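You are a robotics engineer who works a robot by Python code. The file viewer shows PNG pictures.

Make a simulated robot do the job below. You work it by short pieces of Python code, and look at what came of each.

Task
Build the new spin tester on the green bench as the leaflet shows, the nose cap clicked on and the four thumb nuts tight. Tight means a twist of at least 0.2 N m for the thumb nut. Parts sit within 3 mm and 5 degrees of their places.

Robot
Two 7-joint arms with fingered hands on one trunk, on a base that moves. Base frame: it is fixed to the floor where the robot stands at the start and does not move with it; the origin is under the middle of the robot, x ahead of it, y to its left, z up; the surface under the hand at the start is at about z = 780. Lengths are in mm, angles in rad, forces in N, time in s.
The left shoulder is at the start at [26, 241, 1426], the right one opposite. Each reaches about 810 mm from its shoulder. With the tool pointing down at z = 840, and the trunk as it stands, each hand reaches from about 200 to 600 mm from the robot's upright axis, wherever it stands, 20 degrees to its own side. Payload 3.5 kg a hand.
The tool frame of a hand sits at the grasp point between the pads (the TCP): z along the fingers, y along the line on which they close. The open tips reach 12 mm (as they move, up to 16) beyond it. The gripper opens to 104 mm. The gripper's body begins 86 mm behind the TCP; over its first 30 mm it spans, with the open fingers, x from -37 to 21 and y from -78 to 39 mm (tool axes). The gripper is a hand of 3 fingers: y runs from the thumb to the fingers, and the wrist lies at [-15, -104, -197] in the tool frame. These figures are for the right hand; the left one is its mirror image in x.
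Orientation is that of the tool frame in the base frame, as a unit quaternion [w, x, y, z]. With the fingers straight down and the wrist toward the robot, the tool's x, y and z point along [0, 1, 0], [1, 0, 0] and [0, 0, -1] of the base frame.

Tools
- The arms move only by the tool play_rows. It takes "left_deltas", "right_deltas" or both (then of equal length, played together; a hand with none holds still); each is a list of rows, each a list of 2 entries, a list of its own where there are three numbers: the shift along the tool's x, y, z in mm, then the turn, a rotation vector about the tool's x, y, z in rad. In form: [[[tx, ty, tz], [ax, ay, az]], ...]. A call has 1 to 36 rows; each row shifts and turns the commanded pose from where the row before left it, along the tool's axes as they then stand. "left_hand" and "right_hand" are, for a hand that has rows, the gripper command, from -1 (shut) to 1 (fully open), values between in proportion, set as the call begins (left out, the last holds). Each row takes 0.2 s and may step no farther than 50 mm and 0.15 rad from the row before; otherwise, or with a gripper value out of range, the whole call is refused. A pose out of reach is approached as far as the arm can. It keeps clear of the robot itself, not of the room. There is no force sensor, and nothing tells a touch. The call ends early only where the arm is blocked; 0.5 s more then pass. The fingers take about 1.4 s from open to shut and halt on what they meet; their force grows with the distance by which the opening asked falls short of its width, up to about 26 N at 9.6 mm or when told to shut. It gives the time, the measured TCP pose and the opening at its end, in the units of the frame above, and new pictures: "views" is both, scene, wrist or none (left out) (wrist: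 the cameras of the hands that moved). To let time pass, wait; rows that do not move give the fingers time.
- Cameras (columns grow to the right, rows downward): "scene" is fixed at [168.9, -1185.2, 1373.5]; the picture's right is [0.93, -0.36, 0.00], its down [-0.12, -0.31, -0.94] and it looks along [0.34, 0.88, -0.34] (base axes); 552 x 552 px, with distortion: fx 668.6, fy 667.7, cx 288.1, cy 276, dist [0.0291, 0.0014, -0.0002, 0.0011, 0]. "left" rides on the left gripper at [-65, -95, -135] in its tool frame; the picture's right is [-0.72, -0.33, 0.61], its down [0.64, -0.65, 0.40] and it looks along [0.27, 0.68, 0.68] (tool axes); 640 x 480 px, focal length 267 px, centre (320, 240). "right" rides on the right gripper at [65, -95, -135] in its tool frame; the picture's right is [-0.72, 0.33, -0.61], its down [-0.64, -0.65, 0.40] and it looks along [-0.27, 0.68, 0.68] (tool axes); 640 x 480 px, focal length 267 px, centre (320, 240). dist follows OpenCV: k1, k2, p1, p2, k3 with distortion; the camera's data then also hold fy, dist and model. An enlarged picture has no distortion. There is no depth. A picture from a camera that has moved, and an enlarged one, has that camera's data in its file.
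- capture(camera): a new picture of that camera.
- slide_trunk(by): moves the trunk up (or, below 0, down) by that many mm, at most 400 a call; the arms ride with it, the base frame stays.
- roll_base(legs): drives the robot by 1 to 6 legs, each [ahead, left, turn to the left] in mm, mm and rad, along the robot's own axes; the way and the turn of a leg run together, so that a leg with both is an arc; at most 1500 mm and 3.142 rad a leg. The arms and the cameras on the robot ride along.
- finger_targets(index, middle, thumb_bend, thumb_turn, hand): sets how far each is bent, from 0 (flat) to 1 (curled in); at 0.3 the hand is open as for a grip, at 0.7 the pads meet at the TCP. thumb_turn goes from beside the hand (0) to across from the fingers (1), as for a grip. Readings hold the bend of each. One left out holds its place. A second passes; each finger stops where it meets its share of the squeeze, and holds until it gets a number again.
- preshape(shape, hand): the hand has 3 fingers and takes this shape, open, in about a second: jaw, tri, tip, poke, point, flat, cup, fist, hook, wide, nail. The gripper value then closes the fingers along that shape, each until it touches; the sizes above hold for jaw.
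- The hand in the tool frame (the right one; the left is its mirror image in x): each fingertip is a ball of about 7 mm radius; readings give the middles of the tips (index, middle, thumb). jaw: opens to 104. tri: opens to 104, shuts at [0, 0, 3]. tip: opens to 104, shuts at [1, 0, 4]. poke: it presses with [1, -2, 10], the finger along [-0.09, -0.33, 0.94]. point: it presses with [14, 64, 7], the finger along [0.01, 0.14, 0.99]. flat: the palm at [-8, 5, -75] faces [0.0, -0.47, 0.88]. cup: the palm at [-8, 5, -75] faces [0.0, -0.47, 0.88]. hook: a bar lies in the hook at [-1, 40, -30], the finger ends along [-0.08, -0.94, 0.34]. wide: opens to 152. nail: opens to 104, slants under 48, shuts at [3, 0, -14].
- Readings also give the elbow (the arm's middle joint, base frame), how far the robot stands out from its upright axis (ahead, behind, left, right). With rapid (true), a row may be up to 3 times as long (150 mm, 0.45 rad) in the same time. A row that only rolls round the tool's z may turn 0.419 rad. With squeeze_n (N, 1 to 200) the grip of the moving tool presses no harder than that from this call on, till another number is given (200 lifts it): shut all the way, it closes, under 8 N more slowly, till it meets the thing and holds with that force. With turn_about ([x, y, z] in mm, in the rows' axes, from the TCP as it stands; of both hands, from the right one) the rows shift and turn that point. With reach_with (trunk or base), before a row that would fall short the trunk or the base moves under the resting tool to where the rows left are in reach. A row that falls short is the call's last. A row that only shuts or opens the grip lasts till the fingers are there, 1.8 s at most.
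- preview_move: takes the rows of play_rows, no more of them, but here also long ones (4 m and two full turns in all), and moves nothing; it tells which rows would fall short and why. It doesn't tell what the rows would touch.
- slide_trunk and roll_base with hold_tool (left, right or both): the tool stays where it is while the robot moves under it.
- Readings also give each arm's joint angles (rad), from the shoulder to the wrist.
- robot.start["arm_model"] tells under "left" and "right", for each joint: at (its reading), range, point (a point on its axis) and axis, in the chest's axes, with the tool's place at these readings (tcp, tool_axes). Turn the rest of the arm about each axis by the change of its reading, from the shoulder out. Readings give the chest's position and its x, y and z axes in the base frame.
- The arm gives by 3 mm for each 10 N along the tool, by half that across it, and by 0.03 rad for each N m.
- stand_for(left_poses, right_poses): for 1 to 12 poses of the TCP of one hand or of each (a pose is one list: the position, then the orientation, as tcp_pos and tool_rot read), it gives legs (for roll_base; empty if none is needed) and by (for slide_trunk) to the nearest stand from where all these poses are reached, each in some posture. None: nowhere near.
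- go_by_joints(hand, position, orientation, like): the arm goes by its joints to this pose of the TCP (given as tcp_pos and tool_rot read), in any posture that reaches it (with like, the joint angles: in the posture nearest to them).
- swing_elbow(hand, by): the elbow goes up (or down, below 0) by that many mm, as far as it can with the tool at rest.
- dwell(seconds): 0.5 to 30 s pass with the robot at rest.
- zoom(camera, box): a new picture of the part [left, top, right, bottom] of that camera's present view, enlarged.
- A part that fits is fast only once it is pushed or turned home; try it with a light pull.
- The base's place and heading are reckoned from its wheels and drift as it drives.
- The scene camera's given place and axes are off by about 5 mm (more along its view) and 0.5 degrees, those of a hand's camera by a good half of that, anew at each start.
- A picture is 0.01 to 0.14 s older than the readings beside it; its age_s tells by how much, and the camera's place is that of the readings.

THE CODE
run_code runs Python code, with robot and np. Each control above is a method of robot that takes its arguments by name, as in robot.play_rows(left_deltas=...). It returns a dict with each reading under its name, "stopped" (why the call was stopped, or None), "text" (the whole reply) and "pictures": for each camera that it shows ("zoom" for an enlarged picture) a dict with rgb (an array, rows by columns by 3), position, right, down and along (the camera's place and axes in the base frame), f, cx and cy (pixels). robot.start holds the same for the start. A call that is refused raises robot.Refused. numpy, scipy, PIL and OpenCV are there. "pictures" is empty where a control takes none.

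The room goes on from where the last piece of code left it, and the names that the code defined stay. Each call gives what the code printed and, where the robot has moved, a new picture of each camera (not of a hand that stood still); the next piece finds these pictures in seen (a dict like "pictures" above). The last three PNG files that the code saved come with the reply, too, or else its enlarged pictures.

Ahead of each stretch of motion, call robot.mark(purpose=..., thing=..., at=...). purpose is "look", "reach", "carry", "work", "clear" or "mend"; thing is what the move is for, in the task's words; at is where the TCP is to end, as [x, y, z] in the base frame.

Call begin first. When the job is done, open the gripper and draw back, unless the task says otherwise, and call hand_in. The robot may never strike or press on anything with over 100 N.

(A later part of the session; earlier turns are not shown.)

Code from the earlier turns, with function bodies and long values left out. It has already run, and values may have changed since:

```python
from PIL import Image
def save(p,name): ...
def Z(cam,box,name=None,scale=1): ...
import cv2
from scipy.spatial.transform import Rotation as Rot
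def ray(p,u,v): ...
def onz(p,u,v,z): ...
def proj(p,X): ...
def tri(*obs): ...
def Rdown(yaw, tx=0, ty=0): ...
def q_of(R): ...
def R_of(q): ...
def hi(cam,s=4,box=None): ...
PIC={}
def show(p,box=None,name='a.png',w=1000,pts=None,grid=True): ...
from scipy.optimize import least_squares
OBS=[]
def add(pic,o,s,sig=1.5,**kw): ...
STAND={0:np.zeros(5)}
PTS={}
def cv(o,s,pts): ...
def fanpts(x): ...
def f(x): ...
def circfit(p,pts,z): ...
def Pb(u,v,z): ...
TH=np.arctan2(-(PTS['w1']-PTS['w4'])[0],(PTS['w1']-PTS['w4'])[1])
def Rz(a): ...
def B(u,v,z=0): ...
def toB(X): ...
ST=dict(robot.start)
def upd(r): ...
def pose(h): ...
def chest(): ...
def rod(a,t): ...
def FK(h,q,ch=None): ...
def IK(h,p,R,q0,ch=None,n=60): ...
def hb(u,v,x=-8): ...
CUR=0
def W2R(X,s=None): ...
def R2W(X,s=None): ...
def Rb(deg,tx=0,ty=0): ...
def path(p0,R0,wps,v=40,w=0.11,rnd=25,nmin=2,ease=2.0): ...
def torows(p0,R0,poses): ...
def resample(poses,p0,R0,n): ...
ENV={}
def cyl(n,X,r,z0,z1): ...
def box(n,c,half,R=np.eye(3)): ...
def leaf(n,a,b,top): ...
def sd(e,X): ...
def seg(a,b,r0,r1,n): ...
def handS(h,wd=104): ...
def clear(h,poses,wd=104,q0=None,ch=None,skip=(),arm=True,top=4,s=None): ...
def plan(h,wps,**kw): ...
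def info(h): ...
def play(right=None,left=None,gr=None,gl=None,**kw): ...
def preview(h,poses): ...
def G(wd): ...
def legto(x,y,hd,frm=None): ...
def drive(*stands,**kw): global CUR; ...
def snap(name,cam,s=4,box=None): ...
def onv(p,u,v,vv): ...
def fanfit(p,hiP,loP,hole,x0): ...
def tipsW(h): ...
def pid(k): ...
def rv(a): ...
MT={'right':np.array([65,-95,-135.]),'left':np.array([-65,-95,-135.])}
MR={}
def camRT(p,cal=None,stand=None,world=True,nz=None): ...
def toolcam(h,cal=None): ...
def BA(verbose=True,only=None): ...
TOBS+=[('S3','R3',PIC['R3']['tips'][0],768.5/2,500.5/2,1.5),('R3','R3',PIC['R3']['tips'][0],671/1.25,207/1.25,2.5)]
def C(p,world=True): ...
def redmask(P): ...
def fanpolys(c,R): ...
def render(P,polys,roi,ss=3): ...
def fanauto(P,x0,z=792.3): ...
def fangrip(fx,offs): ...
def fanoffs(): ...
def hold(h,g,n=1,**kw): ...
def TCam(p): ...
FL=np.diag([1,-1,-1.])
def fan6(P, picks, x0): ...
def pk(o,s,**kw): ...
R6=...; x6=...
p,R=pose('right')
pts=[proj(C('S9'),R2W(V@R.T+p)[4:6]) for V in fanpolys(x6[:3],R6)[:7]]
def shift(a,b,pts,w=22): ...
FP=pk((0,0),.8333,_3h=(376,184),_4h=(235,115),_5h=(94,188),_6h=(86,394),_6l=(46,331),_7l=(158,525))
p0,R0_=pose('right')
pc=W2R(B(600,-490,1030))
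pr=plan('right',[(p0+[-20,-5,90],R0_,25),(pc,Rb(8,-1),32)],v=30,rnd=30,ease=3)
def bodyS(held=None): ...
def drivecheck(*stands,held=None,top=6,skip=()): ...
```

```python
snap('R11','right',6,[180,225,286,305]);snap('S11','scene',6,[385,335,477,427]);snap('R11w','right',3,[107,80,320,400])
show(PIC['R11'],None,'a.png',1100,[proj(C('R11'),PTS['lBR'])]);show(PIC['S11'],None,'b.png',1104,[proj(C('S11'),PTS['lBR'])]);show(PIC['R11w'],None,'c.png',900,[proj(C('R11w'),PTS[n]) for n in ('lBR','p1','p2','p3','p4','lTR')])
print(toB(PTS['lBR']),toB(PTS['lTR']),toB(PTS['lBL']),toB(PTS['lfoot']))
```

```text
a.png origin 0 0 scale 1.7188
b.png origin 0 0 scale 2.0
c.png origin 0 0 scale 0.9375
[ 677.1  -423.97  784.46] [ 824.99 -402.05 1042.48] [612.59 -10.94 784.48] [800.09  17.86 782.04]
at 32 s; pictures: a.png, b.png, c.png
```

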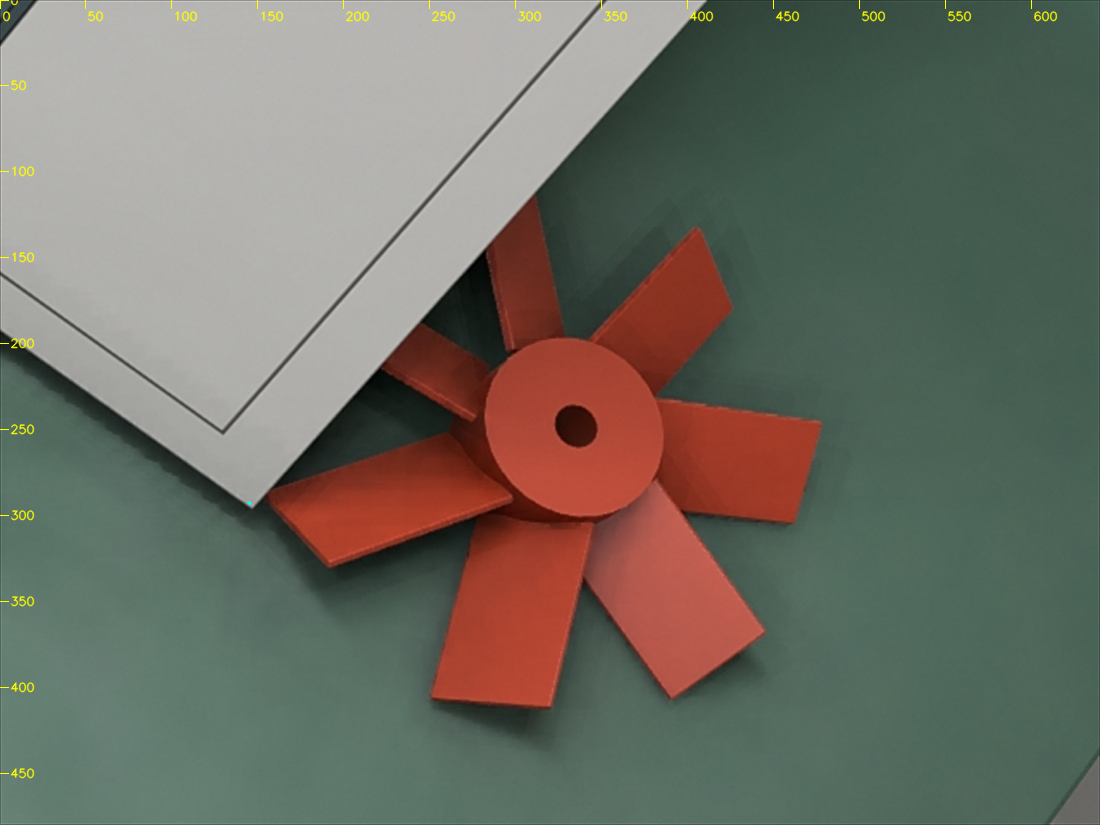

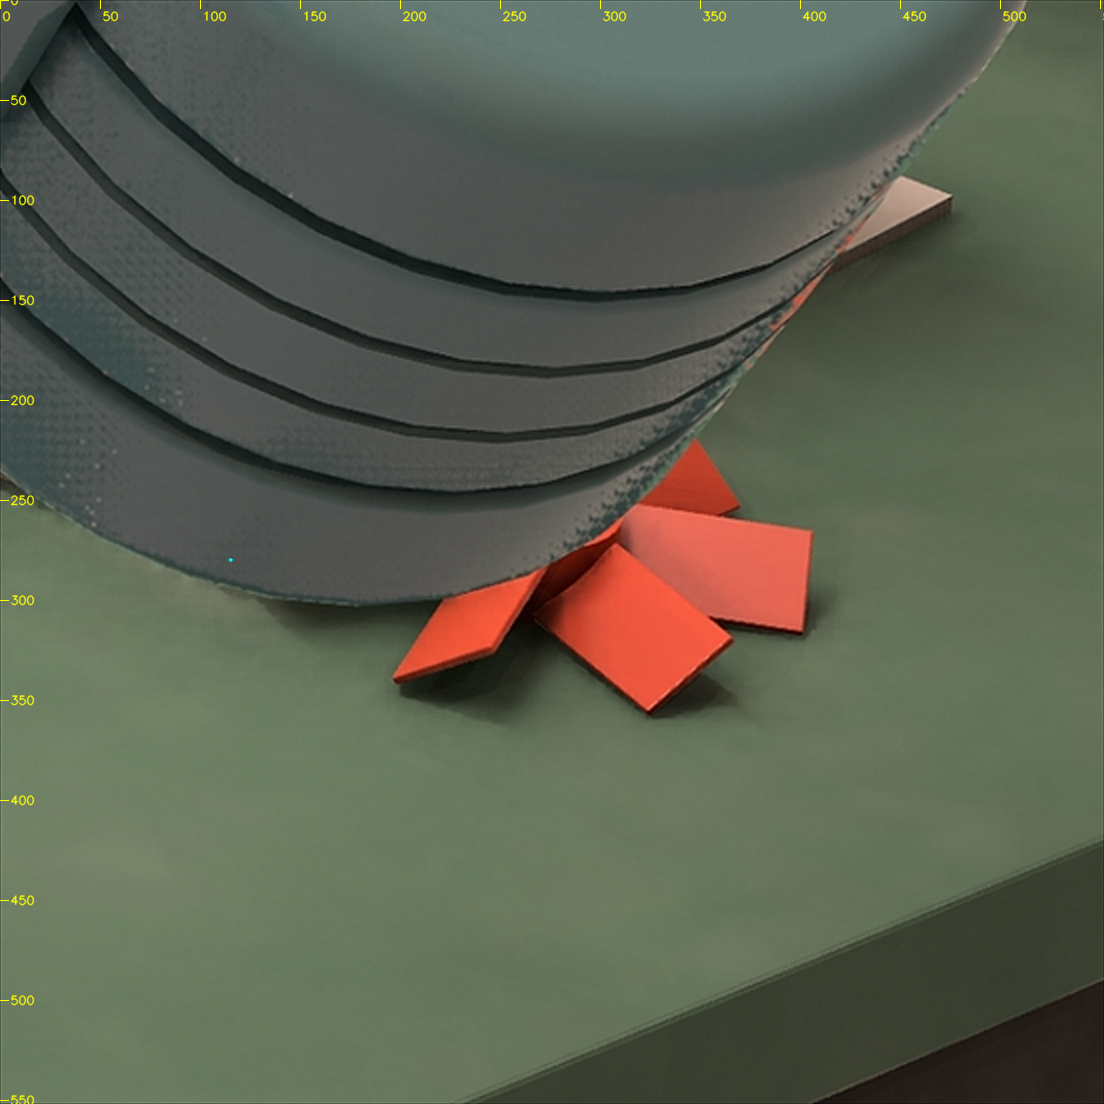

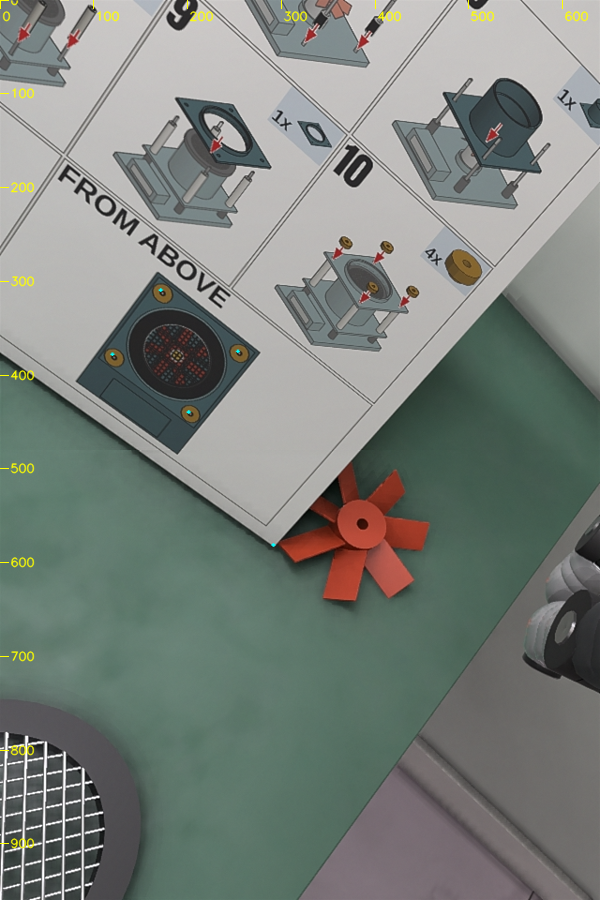

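```python
def fanmodel(x,F=np.eye(3)):
    R=F@rv(np.r_[x[3:5],0])@Rz(x[5]);out={'H':np.zeros(3)}
    for k in range(7):
        a=k*2*np.pi/7;er=np.array([np.cos(a),np.sin(a),0]);et=np.array([-np.sin(a),np.cos(a),0])
        out['%dh'%(k+1)]=41.7*er+6.7*et+[0,0,-1.65];out['%dl'%(k+1)]=41.7*er-6.7*et+[0,0,-10.85]
    return {n:R@v+x[:3] for n,v in out.items()},R
def fanW(views,x0):
    f=lambda x:np.concatenate([proj(P,fanmodel(x)[0][n])-uv for P,picks in views for n,uv in picks.items()])
    s=least_squares(f,x0);M,R=fanmodel(s.x);print('hub',s.x[:3],toB(s.x[:3]),'axis',R[:,2].round(3),'ang',np.degrees(s.x[5]),'res',np.abs(s.fun).max().round(1));return s.x,R
xw,Rw=fanW([(C('R11'),pk((0,0),1.7188,H=(576,426),_1h=(765,631),_1l=(672,698),_2h=(822,421),_2l=(794,523),_3h=(698,227),_3l=(733,308),_6h=(329,563),_6l=(268,493),_7h=(550,706),_7l=(431,697))),(C('S11'),pk((0,0),2,_1h=(732,638),_1l=(648,710),_2h=(812,531),_2l=(803,631),_3h=(695,439),_3l=(740,506),_7l=(393,678)))],np.r_[810,-290,792,0,0,-1.6])
print({n:round(v[2],1) for n,v in fanmodel(xw)[0].items()})
print('valley angles (bench)',[(np.degrees(xw[5]-TH)-11+k*360/7+180)%360-180 for k in range(7)])
```

```text
hub [ 796.4  -280.33  792.56] [ 716.31 -446.91  792.56] axis [ 0.03 -0.02  1.  ] ang -87.38573796498953 res 8.0
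{'H': np.float64(792.6), '1h': np.float64(789.9), '1l': np.float64(781.0), '2h': np.float64(789.6), '2l': np.float64(780.4), '3h': np.float64(790.3), '3l': np.float64(780.8), '4h': np.float64(791.5), '4l': np.float64(781.9), '5h': np.float64(792.2), '5l': np.float64(782.8), '6h': np.float64(792.0), '6l': np.float64(783.0), '7h': np.float64(790.9), '7l': np.float64(782.1)}
valley angles (bench) [np.float64(-110.95399049692355), np.float64(-59.52541906835212), np.float64(-8.096847639780691), np.float64(43.331723788790725), np.float64(94.76029521736217), np.float64(146.18886664593362), np.float64(-162.382561925495)]
at 32 s; pictures: none, as the robot has not moved
```

```python
leaf('leafS',PTS['lBR'],PTS['lBL'],PTS['lTR'])
_handS=handS
def handS(h,wd=104):
    S,N=_handS(h,wd);E=np.array([[10,22,-85,14],[8,-10,-105,16],[4,-33,-83,19],[-15,22,-88,13],[-20,-20,-105,17]],float)
    if h=='left':E[:,0]*=-1
    return np.vstack([S,E]),N+['palm']*len(E)
def Raxis(yaw,ax):
    ax=np.array(ax,float)/np.linalg.norm(ax);c=np.cross([0,0,1],ax);return rv(c)@Rdown(yaw)
hubR=W2R(xw[:3]);yawf=xw[5]-np.radians(11)+5*2*np.pi/7-np.pi-STAND[CUR][2]
print(np.degrees(yawf-TH))
Rf=Raxis(yawf+np.radians(2),Rw[:,2]);pg=hubR-Rf@[-1.7,0,4]
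robot.mark(purpose='mend',thing='fan',at=pg.tolist())
pr=plan('right',[(pg+B(-50,-25,110),Rf),(pg+B(-6,-6,45),Rf,25),(pg+[0,0,20],Rf,15)],rnd=30)
clear('right',pr,60);clear('right',pr[-4:]+[(pg,Rf)],36);preview('right',pr+[(pg,Rf)])
```

```text
-34.267096033229585
right clear: [('leafS', -1, 'finger', 13), ('table', 23, 'finger', 13), ('tube', 112, 'palm', 13), ('screen', 113, 'finger', 9)] ('ikerr 0.0', 'q', [1.02, 0.35, -1.01, 1.45, 0.27, -1.59, 1.37], 'elbow', [426.0, -605.0, 996.0])
right clear: [('leafS', -1, 'finger', 4), ('table', 3, 'finger', 4), ('tube', 108, 'palm', 4), ('screen', 118, 'finger', 4)] ('ikerr 0.0', 'q', [0.97, 0.33, -1.0, 1.41, 0.23, -1.54, 1.36], 'elbow', [420.0, -599.0, 986.0])
every row is in reach
at 32 s; pictures: scene
```

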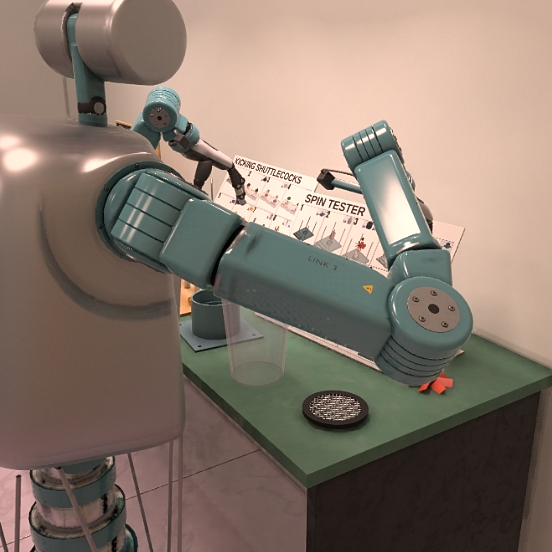

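```python
def near(h,p,R,wd,n):
    S,N=handS(h,wd);d=sd(ENV[n],toB(R2W(S[:,:3]@R.T+p)))-S[:,3];j=np.argsort(d)[:2];return [(round(d[i],1),S[i].round().tolist()) for i in j]
for k in (5,6):
    y_=xw[5]-np.radians(11)+k*2*np.pi/7-np.pi-STAND[CUR][2]
    for tx,ty in ((0,0),(0,6),(0,-6),(5,0),(-5,0)):
        R=Raxis(y_,Rw[:,2])@rv(np.radians([tx,ty,0.]));print(round(np.degrees(y_-TH)),tx,ty,[(float(a),b) for a,b in near('right',hubR-R@[-1.7,0,4],R,34,'leafS')])
```

```text
-34 0 0 [(-1.2, [0.0, -30.0, -26.0, 10.0]), (-1.1, [0.0, -30.0, -18.0, 9.0])]
-34 0 6 [(0.7, [0.0, -30.0, -18.0, 9.0]), (0.7, [0.0, -30.0, -18.0, 9.0])]
-34 0 -6 [(-4.0, [0.0, -30.0, -26.0, 10.0]), (-3.2, [0.0, -31.0, -34.0, 10.0])]
-34 5 0 [(0.3, [0.0, -30.0, -18.0, 9.0]), (0.3, [0.0, -30.0, -18.0, 9.0])]
-34 -5 0 [(-2.5, [0.0, -30.0, -26.0, 10.0]), (-2.4, [0.0, -30.0, -18.0, 9.0])]
17 0 0 [(2.3, [10.0, 22.0, -85.0, 14.0]), (10.3, [-5.0, 15.0, -88.0, 22.0])]
17 0 6 [(11.5, [10.0, 22.0, -85.0, 14.0]), (19.1, [6.0, 32.0, -79.0, 10.0])]
17 0 -6 [(-6.9, [10.0, 22.0, -85.0, 14.0]), (0.9, [-5.0, 15.0, -88.0, 22.0])]
17 5 0 [(1.8, [10.0, 22.0, -85.0, 14.0]), (9.0, [-5.0, 15.0, -88.0, 22.0])]
17 -5 0 [(4.0, [10.0, 22.0, -85.0, 14.0]), (9.8, [6.0, 32.0, -79.0, 10.0])]
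at 32 s; pictures: none, as the robot has not moved
```

```python
yawf=xw[5]-np.radians(11)+6*2*np.pi/7-np.pi-STAND[CUR][2]
Rf=Raxis(yawf+np.radians(1),Rw[:,2])@rv(np.radians([0,4,0.]));pg=hubR-Rf@[-1.7,0,4]
robot.mark(purpose='mend',thing='fan',at=pg.tolist())
upd(robot.preshape(shape='jaw',hand='right'))
pr=plan('right',[(pg+B(-30,-35,110),Rf),(pg+B(-3,-10,40),Rf,25),(pg+B(0,-2,16),Rf,15)],rnd=30)
clear('right',pr,60)
play(right=pr,gr=G(35),squeeze_n=10)
snap('R12','right',4,[220,225,380,345]);show(PIC['R12'],None,'a.png',1100,[proj(C('R12'),tipsW('right')),proj(C('R12'),np.array(list(fanmodel(xw)[0].values())))])
```

```text
right clear: [('leafS', 10, 'palm', 10), ('table', 19, 'finger', 10), ('screen', 110, 'finger', 10), ('tube', 140, 'cam', 10)] ('ikerr 0.0', 'q', [0.91, 0.54, -0.84, 1.49, 0.75, -1.07, 0.37], 'elbow', [394.0, -662.0, 991.0])
right err [-1.8  1.3 -0.4] [-0.24  0.02 -0.15]
right t 35.8 tcp [ 792.2 -284.1  812.3] benchW [ 714.4 -446.   812.3] yaw/tilt [18.02  0.76  5.51] w 36.8 q [0.913, 0.543, -0.846, 1.491, 0.747, -1.073, 0.382] elbowB [ 393. -663.  994.] tips [[5.4, 24.4, 4.5], [-10.5, 24.0, 3.8], [0.2, -24.9, 2.9]]
a.png origin 0 0 scale 1.7188
at 36 s; pictures: scene, right, a.png
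```

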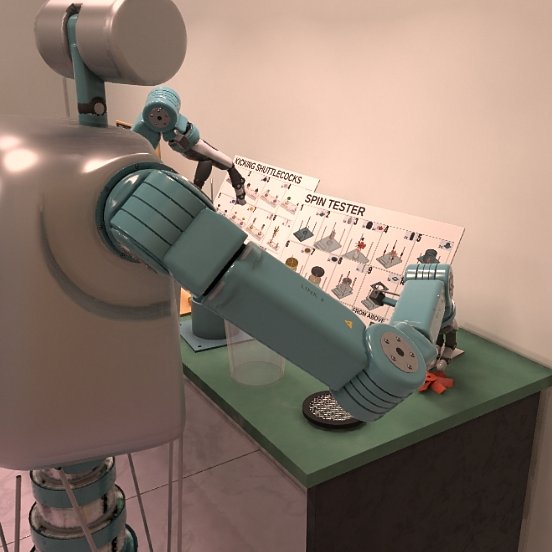

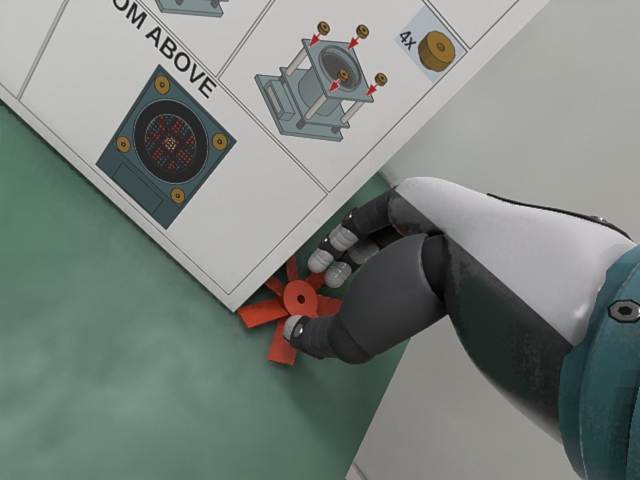

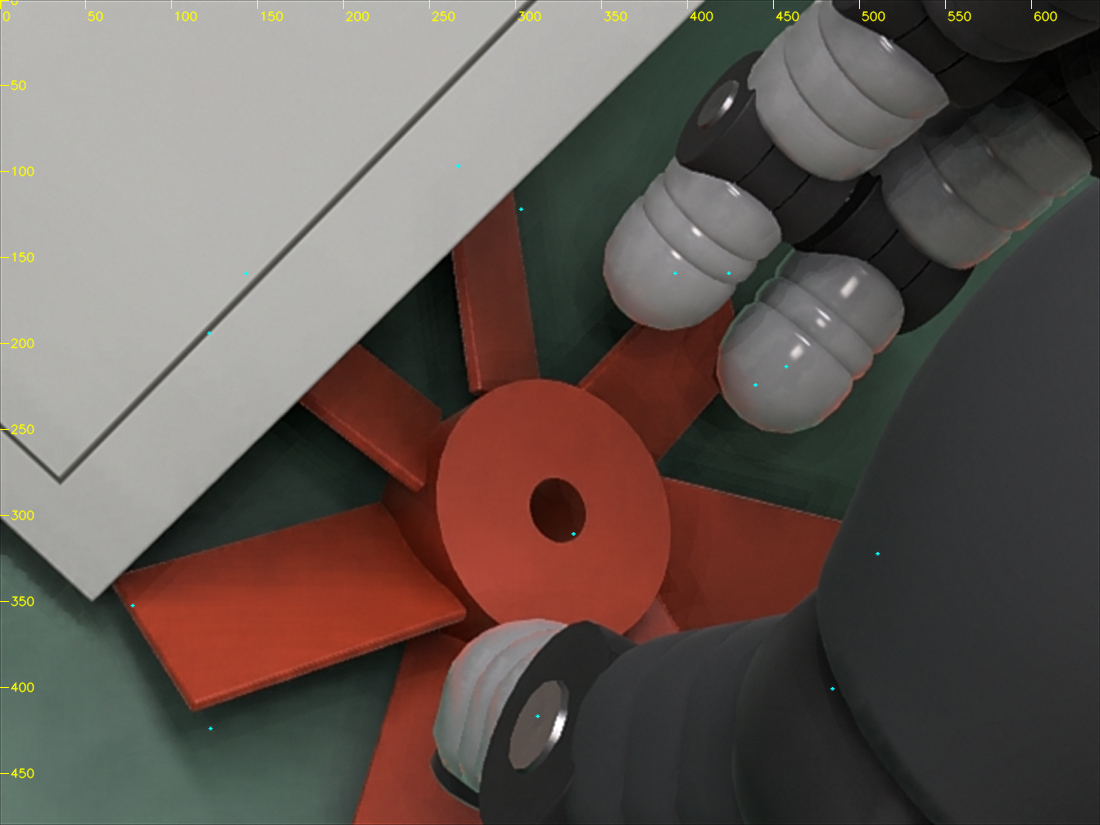

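```python
snap('R12w','right',3,[60,40,273,360]);snap('S12','scene',6,[385,335,477,427])
show(PIC['R12w'],None,'a.png',1100,[proj(C('R12w'),PTS[n]) for n in ('lBR','p1','p2','p3','p4')]);show(PIC['S12'],None,'b.png',1104,[proj(C('S12'),tipsW('right'))])
show(PIC['S0'],[2100,1350,2500,1800],'c.png',1125,[proj(C('S0'),PTS[n]) for n in ('lBR','p1','p2','p3','p4')])
for k_ in ('R3','R5','R6f','R7','R8','R9','R10','R11','R12'):
    P=PIC[k_];p0,R0_=P['tcp'];print(k_,(P['position']-p0-R0_@MT['right']),np.degrees(Rot.from_matrix(np.stack([P['right'],P['down'],P['along']],1)@(R0_@MR['right']).T).as_rotvec()))
```

```text
a.png origin 0 0 scale 1.1458
b.png origin 0 0 scale 2.0
c.png origin 2100 1350 scale 2.5
R3 [ 1.44 -0.13 -0.18] [ 0.09 -0.12  0.09]
R5 [-0.79 -1.77 -0.85] [ 0.14 -0.08 -0.15]
R6f [-0.71 -1.67 -1.  ] [ 0.14  0.01 -0.14]
R7 [ 0.53  0.14 -1.83] [-0.02 -0.09 -0.16]
R8 [-1.55 -0.83  0.36] [ 0.21 -0.   -0.1 ]
R9 [-1.25  0.69 -0.63] [ 0.04  0.06 -0.13]
R10 [-1.25  0.69 -0.53] [ 0.02  0.09 -0.14]
R11 [-1.98  1.11  0.82] [-0.05  0.05 -0.19]
R12 [-1.11 -2.26  1.33] [ 0.09  0.07 -0.11]
at 36 s; pictures: a.png, b.png, c.png
```

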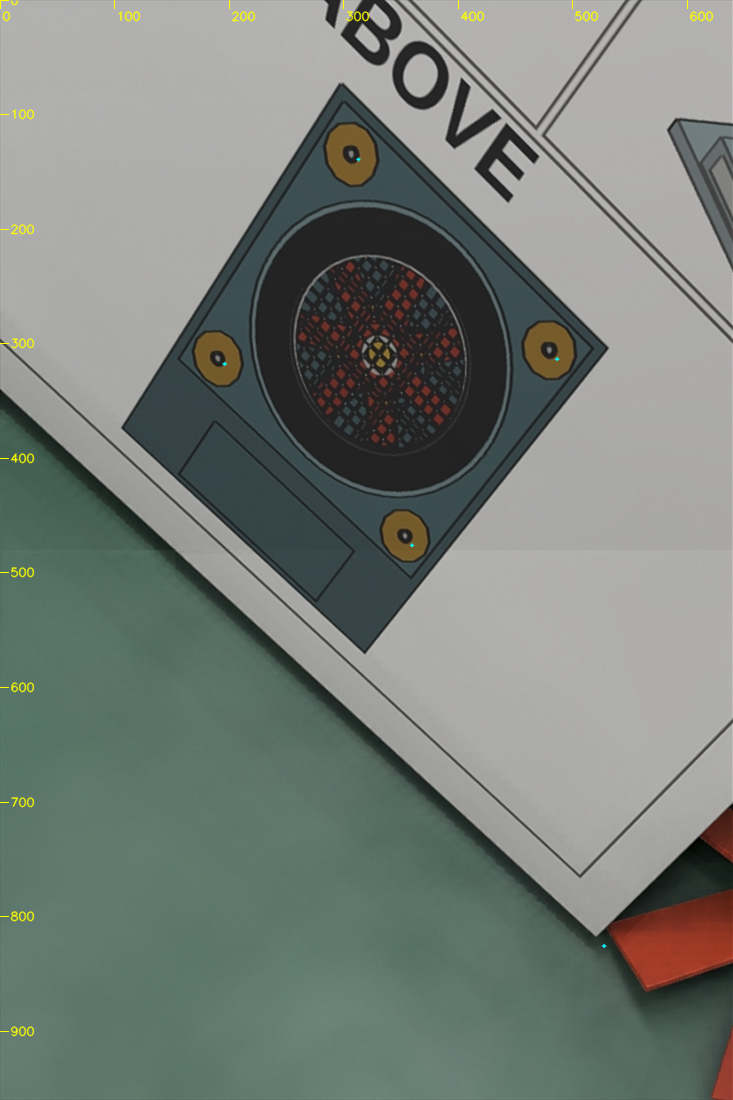

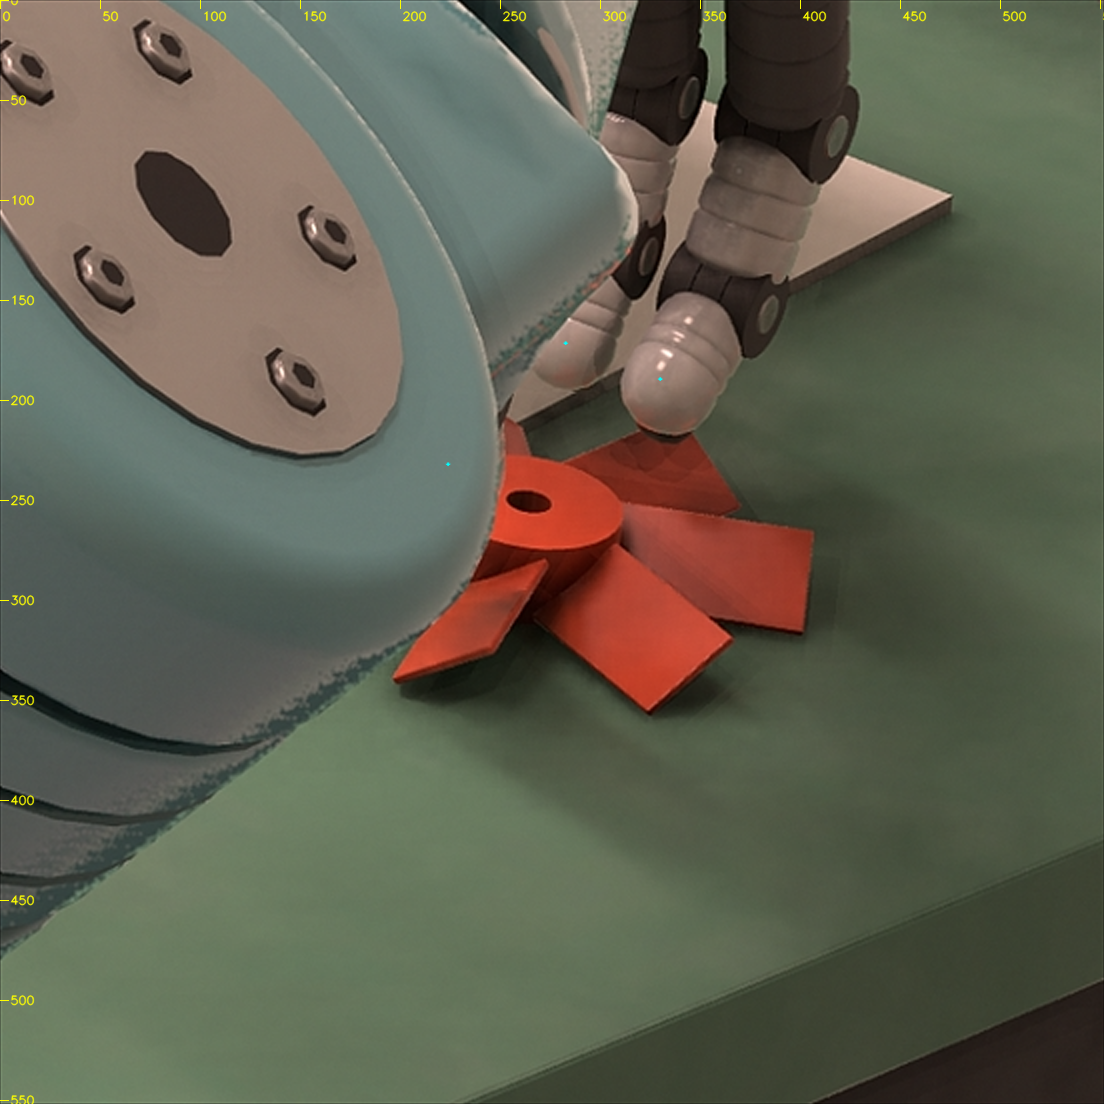

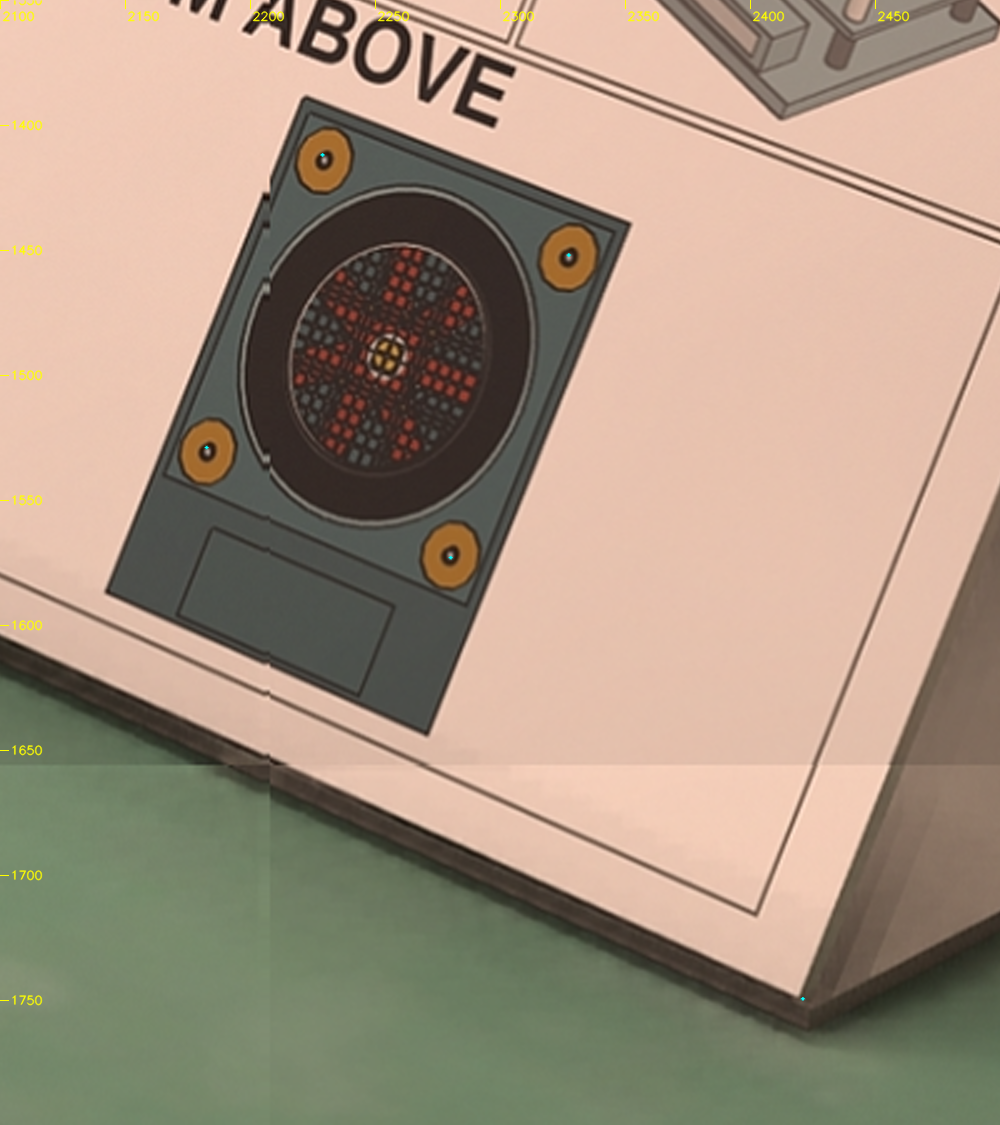

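```python
def rawpose(h): return np.array(ST[h+'_tcp_pos'],float),R_of(ST[h+'_tool_rot'])
def givenpose(P):
    h=P['cam'];R=Rot.from_matrix(np.stack([P['right'],P['down'],P['along']],1)@MR[h].T).as_matrix();return np.array(P['position'])-R@MT[h],R
def mix(a,b,k,kr=None):
    kr=k if kr is None else kr
    return a[0]+(b[0]-a[0])*k, rv(Rot.from_matrix(b[1]@a[1].T).as_rotvec()*kr)@a[1]
for P in PIC.values():
    if P['cam']!='scene' and 'mixed' not in P: P['tcp']=mix(P['tcp'],givenpose(P),.5);P['mixed']=1
def meas(h):
    P=dict(robot.zoom(camera=h,box=[240,180,400,300])['pictures']['zoom']);P['cam']=h
    return mix(rawpose(h),givenpose(P),.5)
EST={};VAR={}
def resync(h): EST[h]=meas(h);VAR[h]=[.6**2,.1**2]
def pose(h): return EST[h][0].copy(),EST[h][1].copy()
def fuse(h,pred,dist,contact=False):
    m=meas(h);vp=VAR[h][0]+min(1.0,.12+.004*dist)**2;vr=VAR[h][1]+min(.2,.02+.001*dist)**2
    e=m[0]-pred[0];er=np.degrees(Rot.from_matrix(m[1]@pred[1].T).as_rotvec())
    k=vp/(vp+.36);kr=vr/(vr+.01)
    if not contact:
        if np.abs(e).max()>4.5 or np.abs(er).max()>1.0: k=kr=1;print('!! far from the commanded pose')
        EST[h]=mix(pred,m,k,kr);VAR[h]=[max(vp*(1-k),.05),max(vr*(1-kr),.002)]
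    else: EST[h]=pred
    return e,er
def play(right=None,left=None,gr=None,gl=None,contact=False,**kw):
    a={};L={h:x for h,x in (('right',right),('left',left)) if x is not None};n=max(len(x) for x in L.values());D={}
    for h,x in L.items():
        a[h+'_deltas']=torows(*pose(h),resample(x,*pose(h),n));D[h]=sum(np.linalg.norm(r[0])+200*np.linalg.norm(r[1]) for r in a[h+'_deltas'])
    if gr is not None:a['right_hand']=float(gr)
    if gl is not None:a['left_hand']=float(gl)
    for i in range(0,n,36):
        r=upd(robot.play_rows(**{k:(v[i:i+36] if k.endswith('deltas') else v) for k,v in a.items()},**kw))
        if r.get('stopped'):break
    for h,x in L.items():
        if r.get('stopped'): resync(h);print(h,'off target',(pose(h)[0]-x[-1][0]).round(1))
        else:
            e,er=fuse(h,x[-1],D[h],contact);print(h,'meas-cmd',e.round(1),er.round(2))
        info(h)
    return r
def hold(h,g,n=1,contact=False,**kw):
    return play(**{h:[pose(h)]*n,'g'+h[0]:g},contact=contact,**kw)
_drive=drive
def drive(*a,**k):
    r=_drive(*a,**k);resync('left');resync('right');return r
def snap(name,cam,s=4,box=None):
    P=hi(cam,s,box);P['stand']=CUR
    if cam!='scene':P['tcp']=pose(cam);P['tips']=np.array(ST[cam+'_fingertips']);P['mixed']=1
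    PIC[name]=P;return P
resync('left');resync('right')
NZ=np.array([.6,.6,.6,.0018,.0018,.0018])
add('R12w',(0,0),1.1458,1,p1=(351,154),p2=(549,349),p3=(217,358),p4=(405,536),lBR=(596,936))
add('S0',(2100,1350),2.5,1,p1=(324,160),p2=(569,257),p3=(207,451),p4=(450,555),lBR=(803,1000))
add('R11w',(0,0),.9375,1,p1=(162,293),p2=(239,353),p3=(114,357),p4=(190,414))
add('R11',(0,0),1.7188,1,lBR=(252,507),gH=(576,426),g1h=(765,631),g1l=(672,698),g2h=(822,421),g2l=(794,523),g3h=(698,227),g3l=(733,308),g6h=(329,563),g6l=(268,493),g7l=(431,697))
add('R12',(0,0),1.7188,1,gH=(558,510),g6h=(194,704),g6l=(112,579))
add('S12',(0,0),2,1,gH=(528,501),g1h=(732,638),g1l=(648,710),g2h=(812,531),g2l=(803,631),g3l=(740,506),g7l=(393,678))
tp=PIC['R12']['tips']
TOBS+=[('S12','R12',tp[1],668/2,385/2,2),('R12','R12',tp[0],667/1.7188,265/1.7188,3),('R12','R12',tp[1],782/1.7188,368/1.7188,3)]
TOBS[0]=TOBS[0][:5]+(2,);TOBS[1]=TOBS[1][:5]+(3,)
BA()
print({n:PTS[n].round(1).tolist() for n in ('nutA','w4','dFL','bdFR','fanH','gH','g1h','g2h','g3h','g6h','lBR')},np.linalg.norm(PTS['dFL']-PTS['dFR']))
def W2T(k,X):
    P=PIC[k];c=C(k);Rw=np.stack([c['right'],c['down'],c['along']],1);R,t=toolcam(P['cam']);return ((np.array(X)-c['position'])@Rw)@R.T+t
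print('hub in tool',W2T('R12',PTS['gH']))
show(PIC['R12'],[200,150,500,400],'a.png',300)
```

```text
cost 35.5
scene [ 0.98  3.3  -2.68] [-0.08  0.02 -0.27]
left [-0.52 -1.91 -5.11] [-0.17 -0.01  0.04]
right [-1.61 -0.47  1.35] [ 0.08 -0.16  0.03]
stands {1: ([1.0, -0.8], 0.45)}
tips [[-0.6, 1.4], [-1.1, -2.6], [-0.2, 0.1], [2.6, 2.9], [0.3, -2.8]]
L0 rms 0.9 [] ('nz', [0.0, -0.2, -0.2], [0.0, 0.03, 0.02])
L1 rms 1.2 [('lBL', [1.6, 2.9])] ('nz', [0.0, 0.3, 0.2], [0.04, 0.01, -0.0])
L2 rms 0.7 [] ('nz', [-0.0, -0.2, 0.1], [-0.02, -0.01, 0.0])
R0 rms 0.9 [] ('nz', [-0.0, 0.3, -0.2], [0.04, 0.02, -0.04])
R1 rms 1.4 [] ('nz', [-0.2, 0.0, -0.1], [-0.02, 0.05, 0.03])
R11 rms 0.5 [] ('nz', [0.0, 0.3, 0.2], [0.07, -0.01, 0.01])
R11w rms 0.3 [] ('nz', [0.0, 0.3, 0.2], [0.07, -0.01, 0.01])
R12 rms 0.5 [] ('nz', [0.6, -0.6, -0.3], [-0.04, -0.03, -0.04])
R12w rms 0.3 [] ('nz', [0.6, -0.6, -0.3], [-0.04, -0.03, -0.04])
R2 rms 0.6 [] ('nz', [0.1, 0.1, -0.0], [0.0, -0.03, 0.02])
R2f rms 0.6 [] ('nz', [0.1, 0.1, -0.0], [0.0, -0.03, 0.02])
R3 rms 0.3 [] ('nz', [-0.5, 0.0, 0.3], [-0.01, 0.01, 0.01])
S0 rms 0.7 [] 
S12 rms 0.3 [] 
Sfan rms 0.7 [] 
Traceback (most recent call last):
  File "code44", line 61, in <module>
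    print({n:PTS[n].round(1).tolist() for n in ('nutA','w4','dFL','bdFR','fanH','gH','g1h','g2h','g3h','g6h','lBR')},np.linalg.norm(PTS['dFL']-PTS['dFR']))
             ~~~^^^
KeyError: 'g3h'
at 36 s; pictures: 195_zoom.png, 196_zoom.png
```

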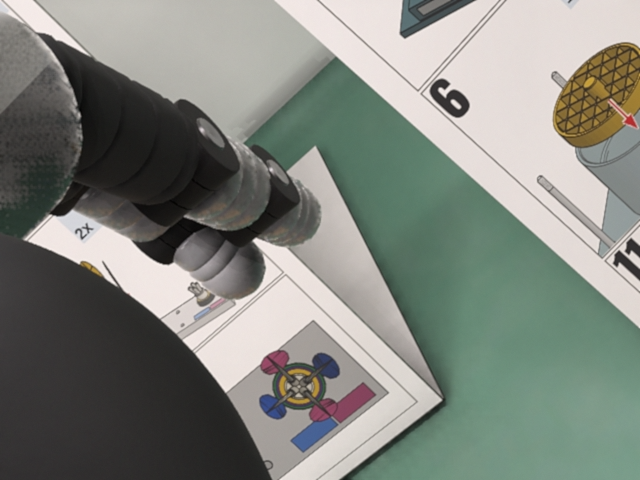

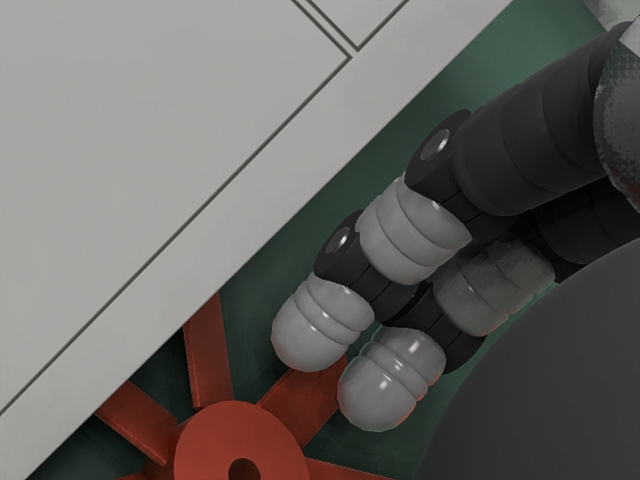

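```python
def W2T(k,X):
    P=PIC[k];c=C(k);Rw=np.stack([c['right'],c['down'],c['along']],1);R,t=toolcam(P['cam']);return ((np.array(X)-c['position'])@Rw)@R.T+t
def T2E(h,X): p,R=pose(h);return np.array(X)@R.T+p
def W2E(k,X): return T2E(PIC[k]['cam'],W2T(k,X))
def tiny(): Image.new('RGB',(8,8)).save('z.png')
ns=['H','1h','1l','2h','2l','3l','6h','6l','7l']
s=least_squares(lambda x:np.concatenate([fanmodel(x)[0][n]-W2E('R12',PTS['g'+n]) for n in ns]),xw);xe=s.x;Re=fanmodel(xe)[1]
print(xe[:3],Re[:,2].round(3),np.degrees(xe[5]),np.abs(s.fun).max(),W2T('R12',PTS['gH']),PTS['gH'],PTS['dFL'])
def ballclear(X):
    # X: ball centre in fan frame (z from hub top): distance to blades, radius, z
    best=[]
    for k in range(7):
        a=k*2*np.pi/7;er=np.array([np.cos(a),np.sin(a),0]);et=np.array([-np.sin(a),np.cos(a),0]);ec=(6.7*et+[0,0,4.6])/8.13;c=28*er+[0,0,-6.25]
        d=X-c;q=c+np.clip(d@er,-14,13.7)*er+np.clip(d@ec,-8.13,8.13)*ec;best.append(np.linalg.norm(X-q))
    return np.sort(best)[:2].round(1)
def rest(X):
    z=10.
    while ballclear(np.r_[X[:2],z])[0]>7:z-=.1
    return round(z,1)
tipsJ=np.array([[5.6,24.2,4.3],[-10.8,24.0,4.0],[0.1,-24.9,2.9]]);tipsC=np.array([[5.7,18.3,4.3],[-10.8,18.3,4.0],[0.1,-20.5,3]])
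for dy in (-5,-3,0,3,5):
    y_=xe[5]-np.radians(11)+6*2*np.pi/7-np.pi+np.radians(dy)
    R=Raxis(y_,Re[:,2])@rv(np.radians([0,3.5,0.]));p=xe[:3]-R@[-2.0,-0.5,3.8]
    print(dy,[[ (rest((R@t+p-xe[:3])@Re),round(float(((R@t+p-xe[:3])@Re)[2]),1)) for t in T] for T in (tipsJ,tipsC)])
tiny()
```

```text
[ 792.96 -283.6   794.73] [ 0.04 -0.08  1.  ] -87.01200677154489 3.7552959901189524 [-1.02  2.55 19.25] [ 795.03 -280.05  793.41] [429.62 123.26 784.89]
-5 [[(3.3, -0.0), (-0.8, -0.7), (2.3, 1.0)], [(4.1, -0.0), (2.7, -0.7), (4.6, 0.9)]]
-3 [[(2.3, -0.0), (-0.2, -0.7), (1.0, 1.0)], [(3.6, -0.0), (1.8, -0.7), (4.2, 0.9)]]
0 [[(-0.5, -0.0), (0.7, -0.7), (-2.3, 1.0)], [(2.7, -0.0), (-0.3, -0.7), (3.5, 0.9)]]
3 [[(-2.8, -0.0), (1.6, -0.7), (-1.5, 1.0)], [(1.3, -0.0), (0.4, -0.7), (2.6, 0.9)]]
5 [[(-2.2, -0.0), (2.3, -0.7), (-0.9, 1.0)], [(0.0, -0.0), (0.9, -0.7), (1.8, 0.9)]]
at 36 s; pictures: z.png
```

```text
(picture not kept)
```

```python
def picks(k,pre): return {o[1][len(pre):]:np.array(o[2:4]) for o in OBS if o[0]==k and o[1].startswith(pre)}
xw,Rw=fanW([(C(k),picks(k,'g')) for k in ('R11','R12','S12')],xw)
for k in ('R11','R12','S12'): print(k,{n:(proj(C(k),fanmodel(xw)[0][n])-uv).round(1).tolist() for n,uv in picks(k,'g').items()})
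print({n:PTS['g'+n].round(1).tolist() for n in ns})
tiny()
```

```text
hub [ 795.08 -279.98  793.36] [ 715.1  -446.28  793.36] axis [ 0.01 -0.04  1.  ] ang -87.04703796434794 res 1.9
R11 {'H': [0.1, -0.1], '1h': [-0.2, 0.9], '1l': [0.3, -0.3], '2h': [-0.6, 1.5], '2l': [0.2, -1.0], '3h': [0.5, 1.0], '3l': [-0.5, -0.1], '6h': [-0.3, -0.4], '6l': [-1.1, 0.8], '7l': [0.9, -0.3]}
R12 {'H': [-0.4, -0.4], '6h': [-1.1, -0.5], '6l': [1.9, 0.2]}
S12 {'H': [0.3, -0.2], '1h': [-0.1, 0.2], '1l': [0.5, 0.0], '2h': [-0.1, 0.5], '2l': [-0.8, -0.5], '3l': [-0.7, -0.9], '7l': [1.0, -0.0]}
{'H': [795.0, -280.0, 793.4], '1h': [804.1, -321.0, 789.8], '1l': [790.2, -321.5, 780.9], '2h': [833.2, -298.4, 790.4], '2l': [824.9, -309.4, 780.7], '3l': [837.2, -274.6, 781.8], '6h': [753.1, -279.5, 792.0], '6l': [752.2, -266.4, 790.1], '7l': [759.0, -302.1, 782.1]}
at 36 s; pictures: z.png
```

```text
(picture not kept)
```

```python
hubE=W2E('R12',xw[:3]);Re=np.stack([W2E('R12',xw[:3]+Rw[:,i])-hubE for i in range(3)],1);ang=np.arctan2(Re[1,0],Re[0,0])
tipsC=np.array([[5.7,19.3,4.3],[-10.8,19.3,4.0],[0.1,-21,3]]);res=[]
for dy in range(0,12,2):
  for dx in (-3,-2.5,-2,-1.5,-1):
    R=Raxis(ang-np.radians(11)+6*2*np.pi/7-np.pi+np.radians(dy),Re[:,2])@rv(np.radians([0,3,0.]));p=hubE-R@[dx,0,3.8]
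    r_=[rest((R@t+p-hubE)@Re) for t in tipsC];res.append((max(r_),dy,dx,r_,[rest((R@t+p-hubE)@Re) for t in tipsJ]))
for r_ in sorted(res)[:6]:print(r_)
tiny()
```

```text
(1.0, 4, -2, [0.2, 0.8, 1.0], [-2.3, 1.8, -1.2])
(1.0, 6, -1.5, [-0.1, 1.0, -0.1], [-2.0, 2.1, -0.3])
(1.2, 6, -1, [1.2, 0.7, 0.3], [-2.3, 1.8, 0.0])
(1.2, 8, -1, [-0.1, 1.2, 0.8], [-1.8, 2.4, 0.6])
(1.3, 6, -2, [0.0, 1.3, -0.4], [-1.7, 2.4, -0.6])
(1.4, 4, -1.5, [1.4, 0.5, -0.2], [-2.6, 1.5, -0.9])
at 36 s; pictures: z.png
```

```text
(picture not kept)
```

```python
Rf=Raxis(ang-np.radians(11)+6*2*np.pi/7-np.pi+np.radians(5),Re[:,2])@rv(np.radians([-0.8,3,0.]));pg=hubE-Rf@[-1.7,0,3.8]
print(near('right',pg,Rf,30,'leafS'))
robot.mark(purpose='mend',thing='fan',at=pg.tolist())
play(right=plan('right',[(pg+[0,0,6],Rf),(pg+[0,0,0.3],Rf,4)],v=6,rnd=3),gr=G(32))
snap('R13','right',4,[220,225,380,345]);show(PIC['R13'],None,'a.png',900)
snap('S13','scene',6,[385,335,477,427]);show(PIC['S13'],[150,120,450,400],'b.png',900)
```

```text
[(np.float64(5.2), [10.0, 22.0, -85.0, 14.0]), (np.float64(10.5), [6.0, 32.0, -79.0, 10.0])]
right meas-cmd [ 1.1 -1.   1.9] [ 0.22 -0.4   0.03]
right t 37.5 tcp [ 792.91 -282.79  798.82] benchW [ 714.4 -444.9  798.8] yaw/tilt [22.47 -1.74  5.52] w 33.4 q [0.887, 0.55, -0.85, 1.459, 0.791, -0.969, 0.269] elbowB [ 386. -663.  988.] tips [[6.0, 22.3, 4.1], [-10.5, 21.1, 3.1], [0.1, -24.0, 2.3]]
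a.png origin 0 0 scale 1.4062
b.png origin 150 120 scale 3.0
at 38 s; pictures: scene, right, a.png, b.png
```

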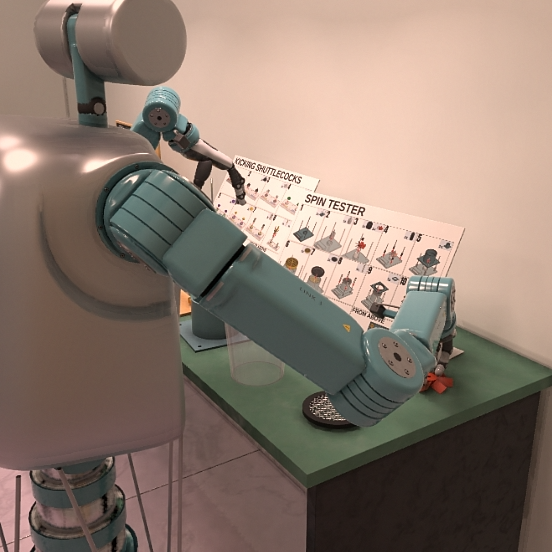

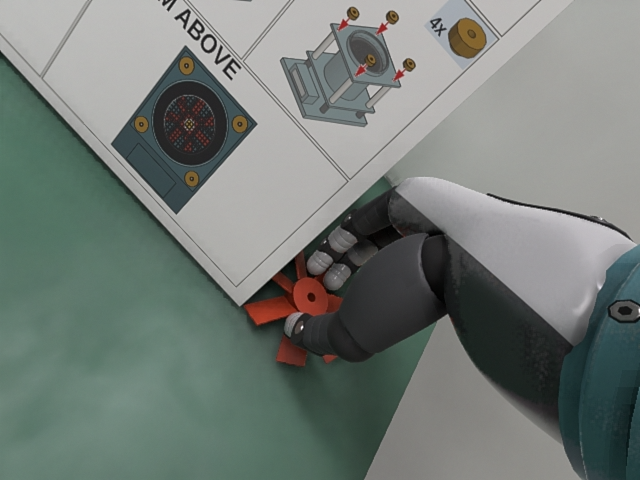

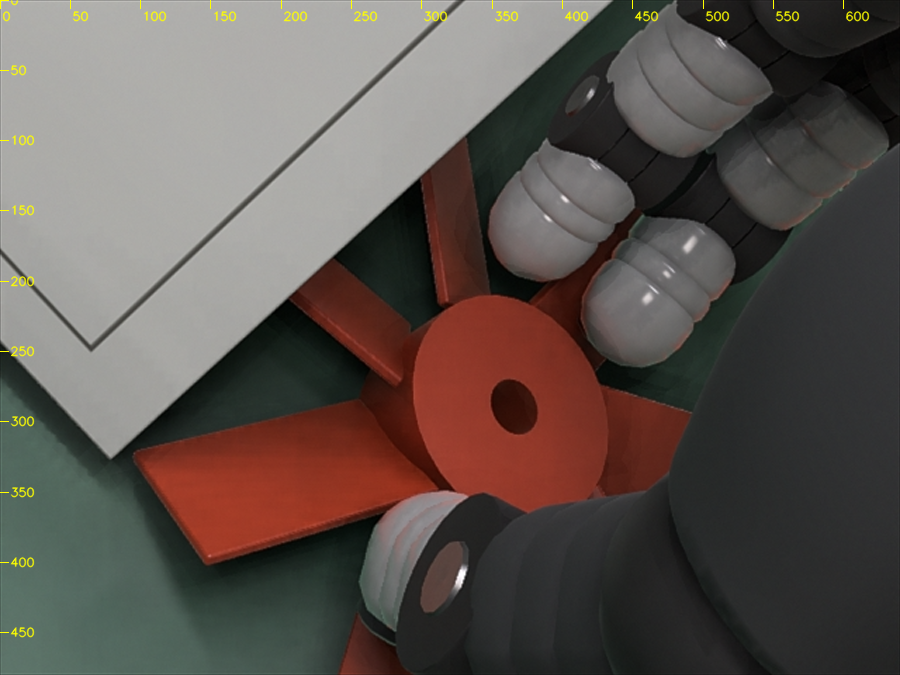

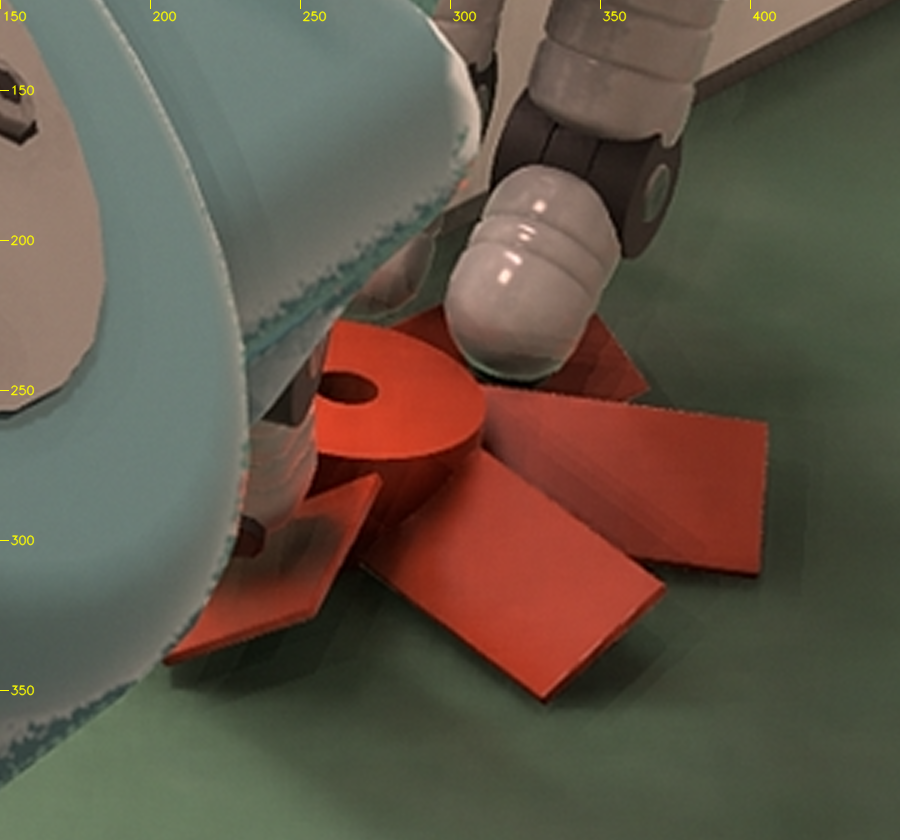

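```python
hub=tri((C('S13'),*cv((150,120),3,[(345,387)])[0]),(C('R13'),*cv((0,0),1.4062,[(514,407)])[0]))
mid=tri((C('S13'),*cv((150,120),3,[(518,306)])[0]),(C('R13'),*cv((0,0),1.4062,[(642,312)])[0]))
print(hub,mid,W2T('R13',hub[0]),W2T('R13',mid[0]))
x13,R13=fanW([(C('R13'),pk((0,0),1.4062,H=(514,407),_6h=(208,559),_6l=(133,453))),(C('S13'),pk((150,120),3,H=(345,387),_1h=(664,589),_1l=(545,698),_2h=(768,423),_2l=(759,572),_3h=(597,314),_3l=(649,388),_7l=(164,659),_7h=(314,608)))],xw)
p,R=pose('right');T=R2W(np.array(ST['right_fingertips'])@R.T+p)
print([((t-x13[:3])@R13).round(1) for t in T],[rest((t-x13[:3])@R13) for t in T],[ballclear((t-x13[:3])@R13) for t in T]);tiny()
```

```text
(array([ 795.3 , -279.3 ,  793.04]), [0.6, 0.6]) (array([ 818.3 , -275.01,  795.77]), [0.4, 0.4]) [-1.71  0.47  5.66] [-11.32  21.76   2.64]
hub [ 795.95 -279.48  791.56] [ 716.06 -445.98  791.56] axis [0.01 0.03 1.  ] ang -85.64837417145333 res 11.6
[array([-17.8,  14. ,   5.1]), array([-3.1, 21.6,  4.1]), array([ 11.3, -22.5,   3.7])] [-1.1, 1.0, -1.3] [array([10.1, 12.1]), array([ 9.6, 10.8]), array([10.8, 11.1])]
at 38 s; pictures: z.png
```

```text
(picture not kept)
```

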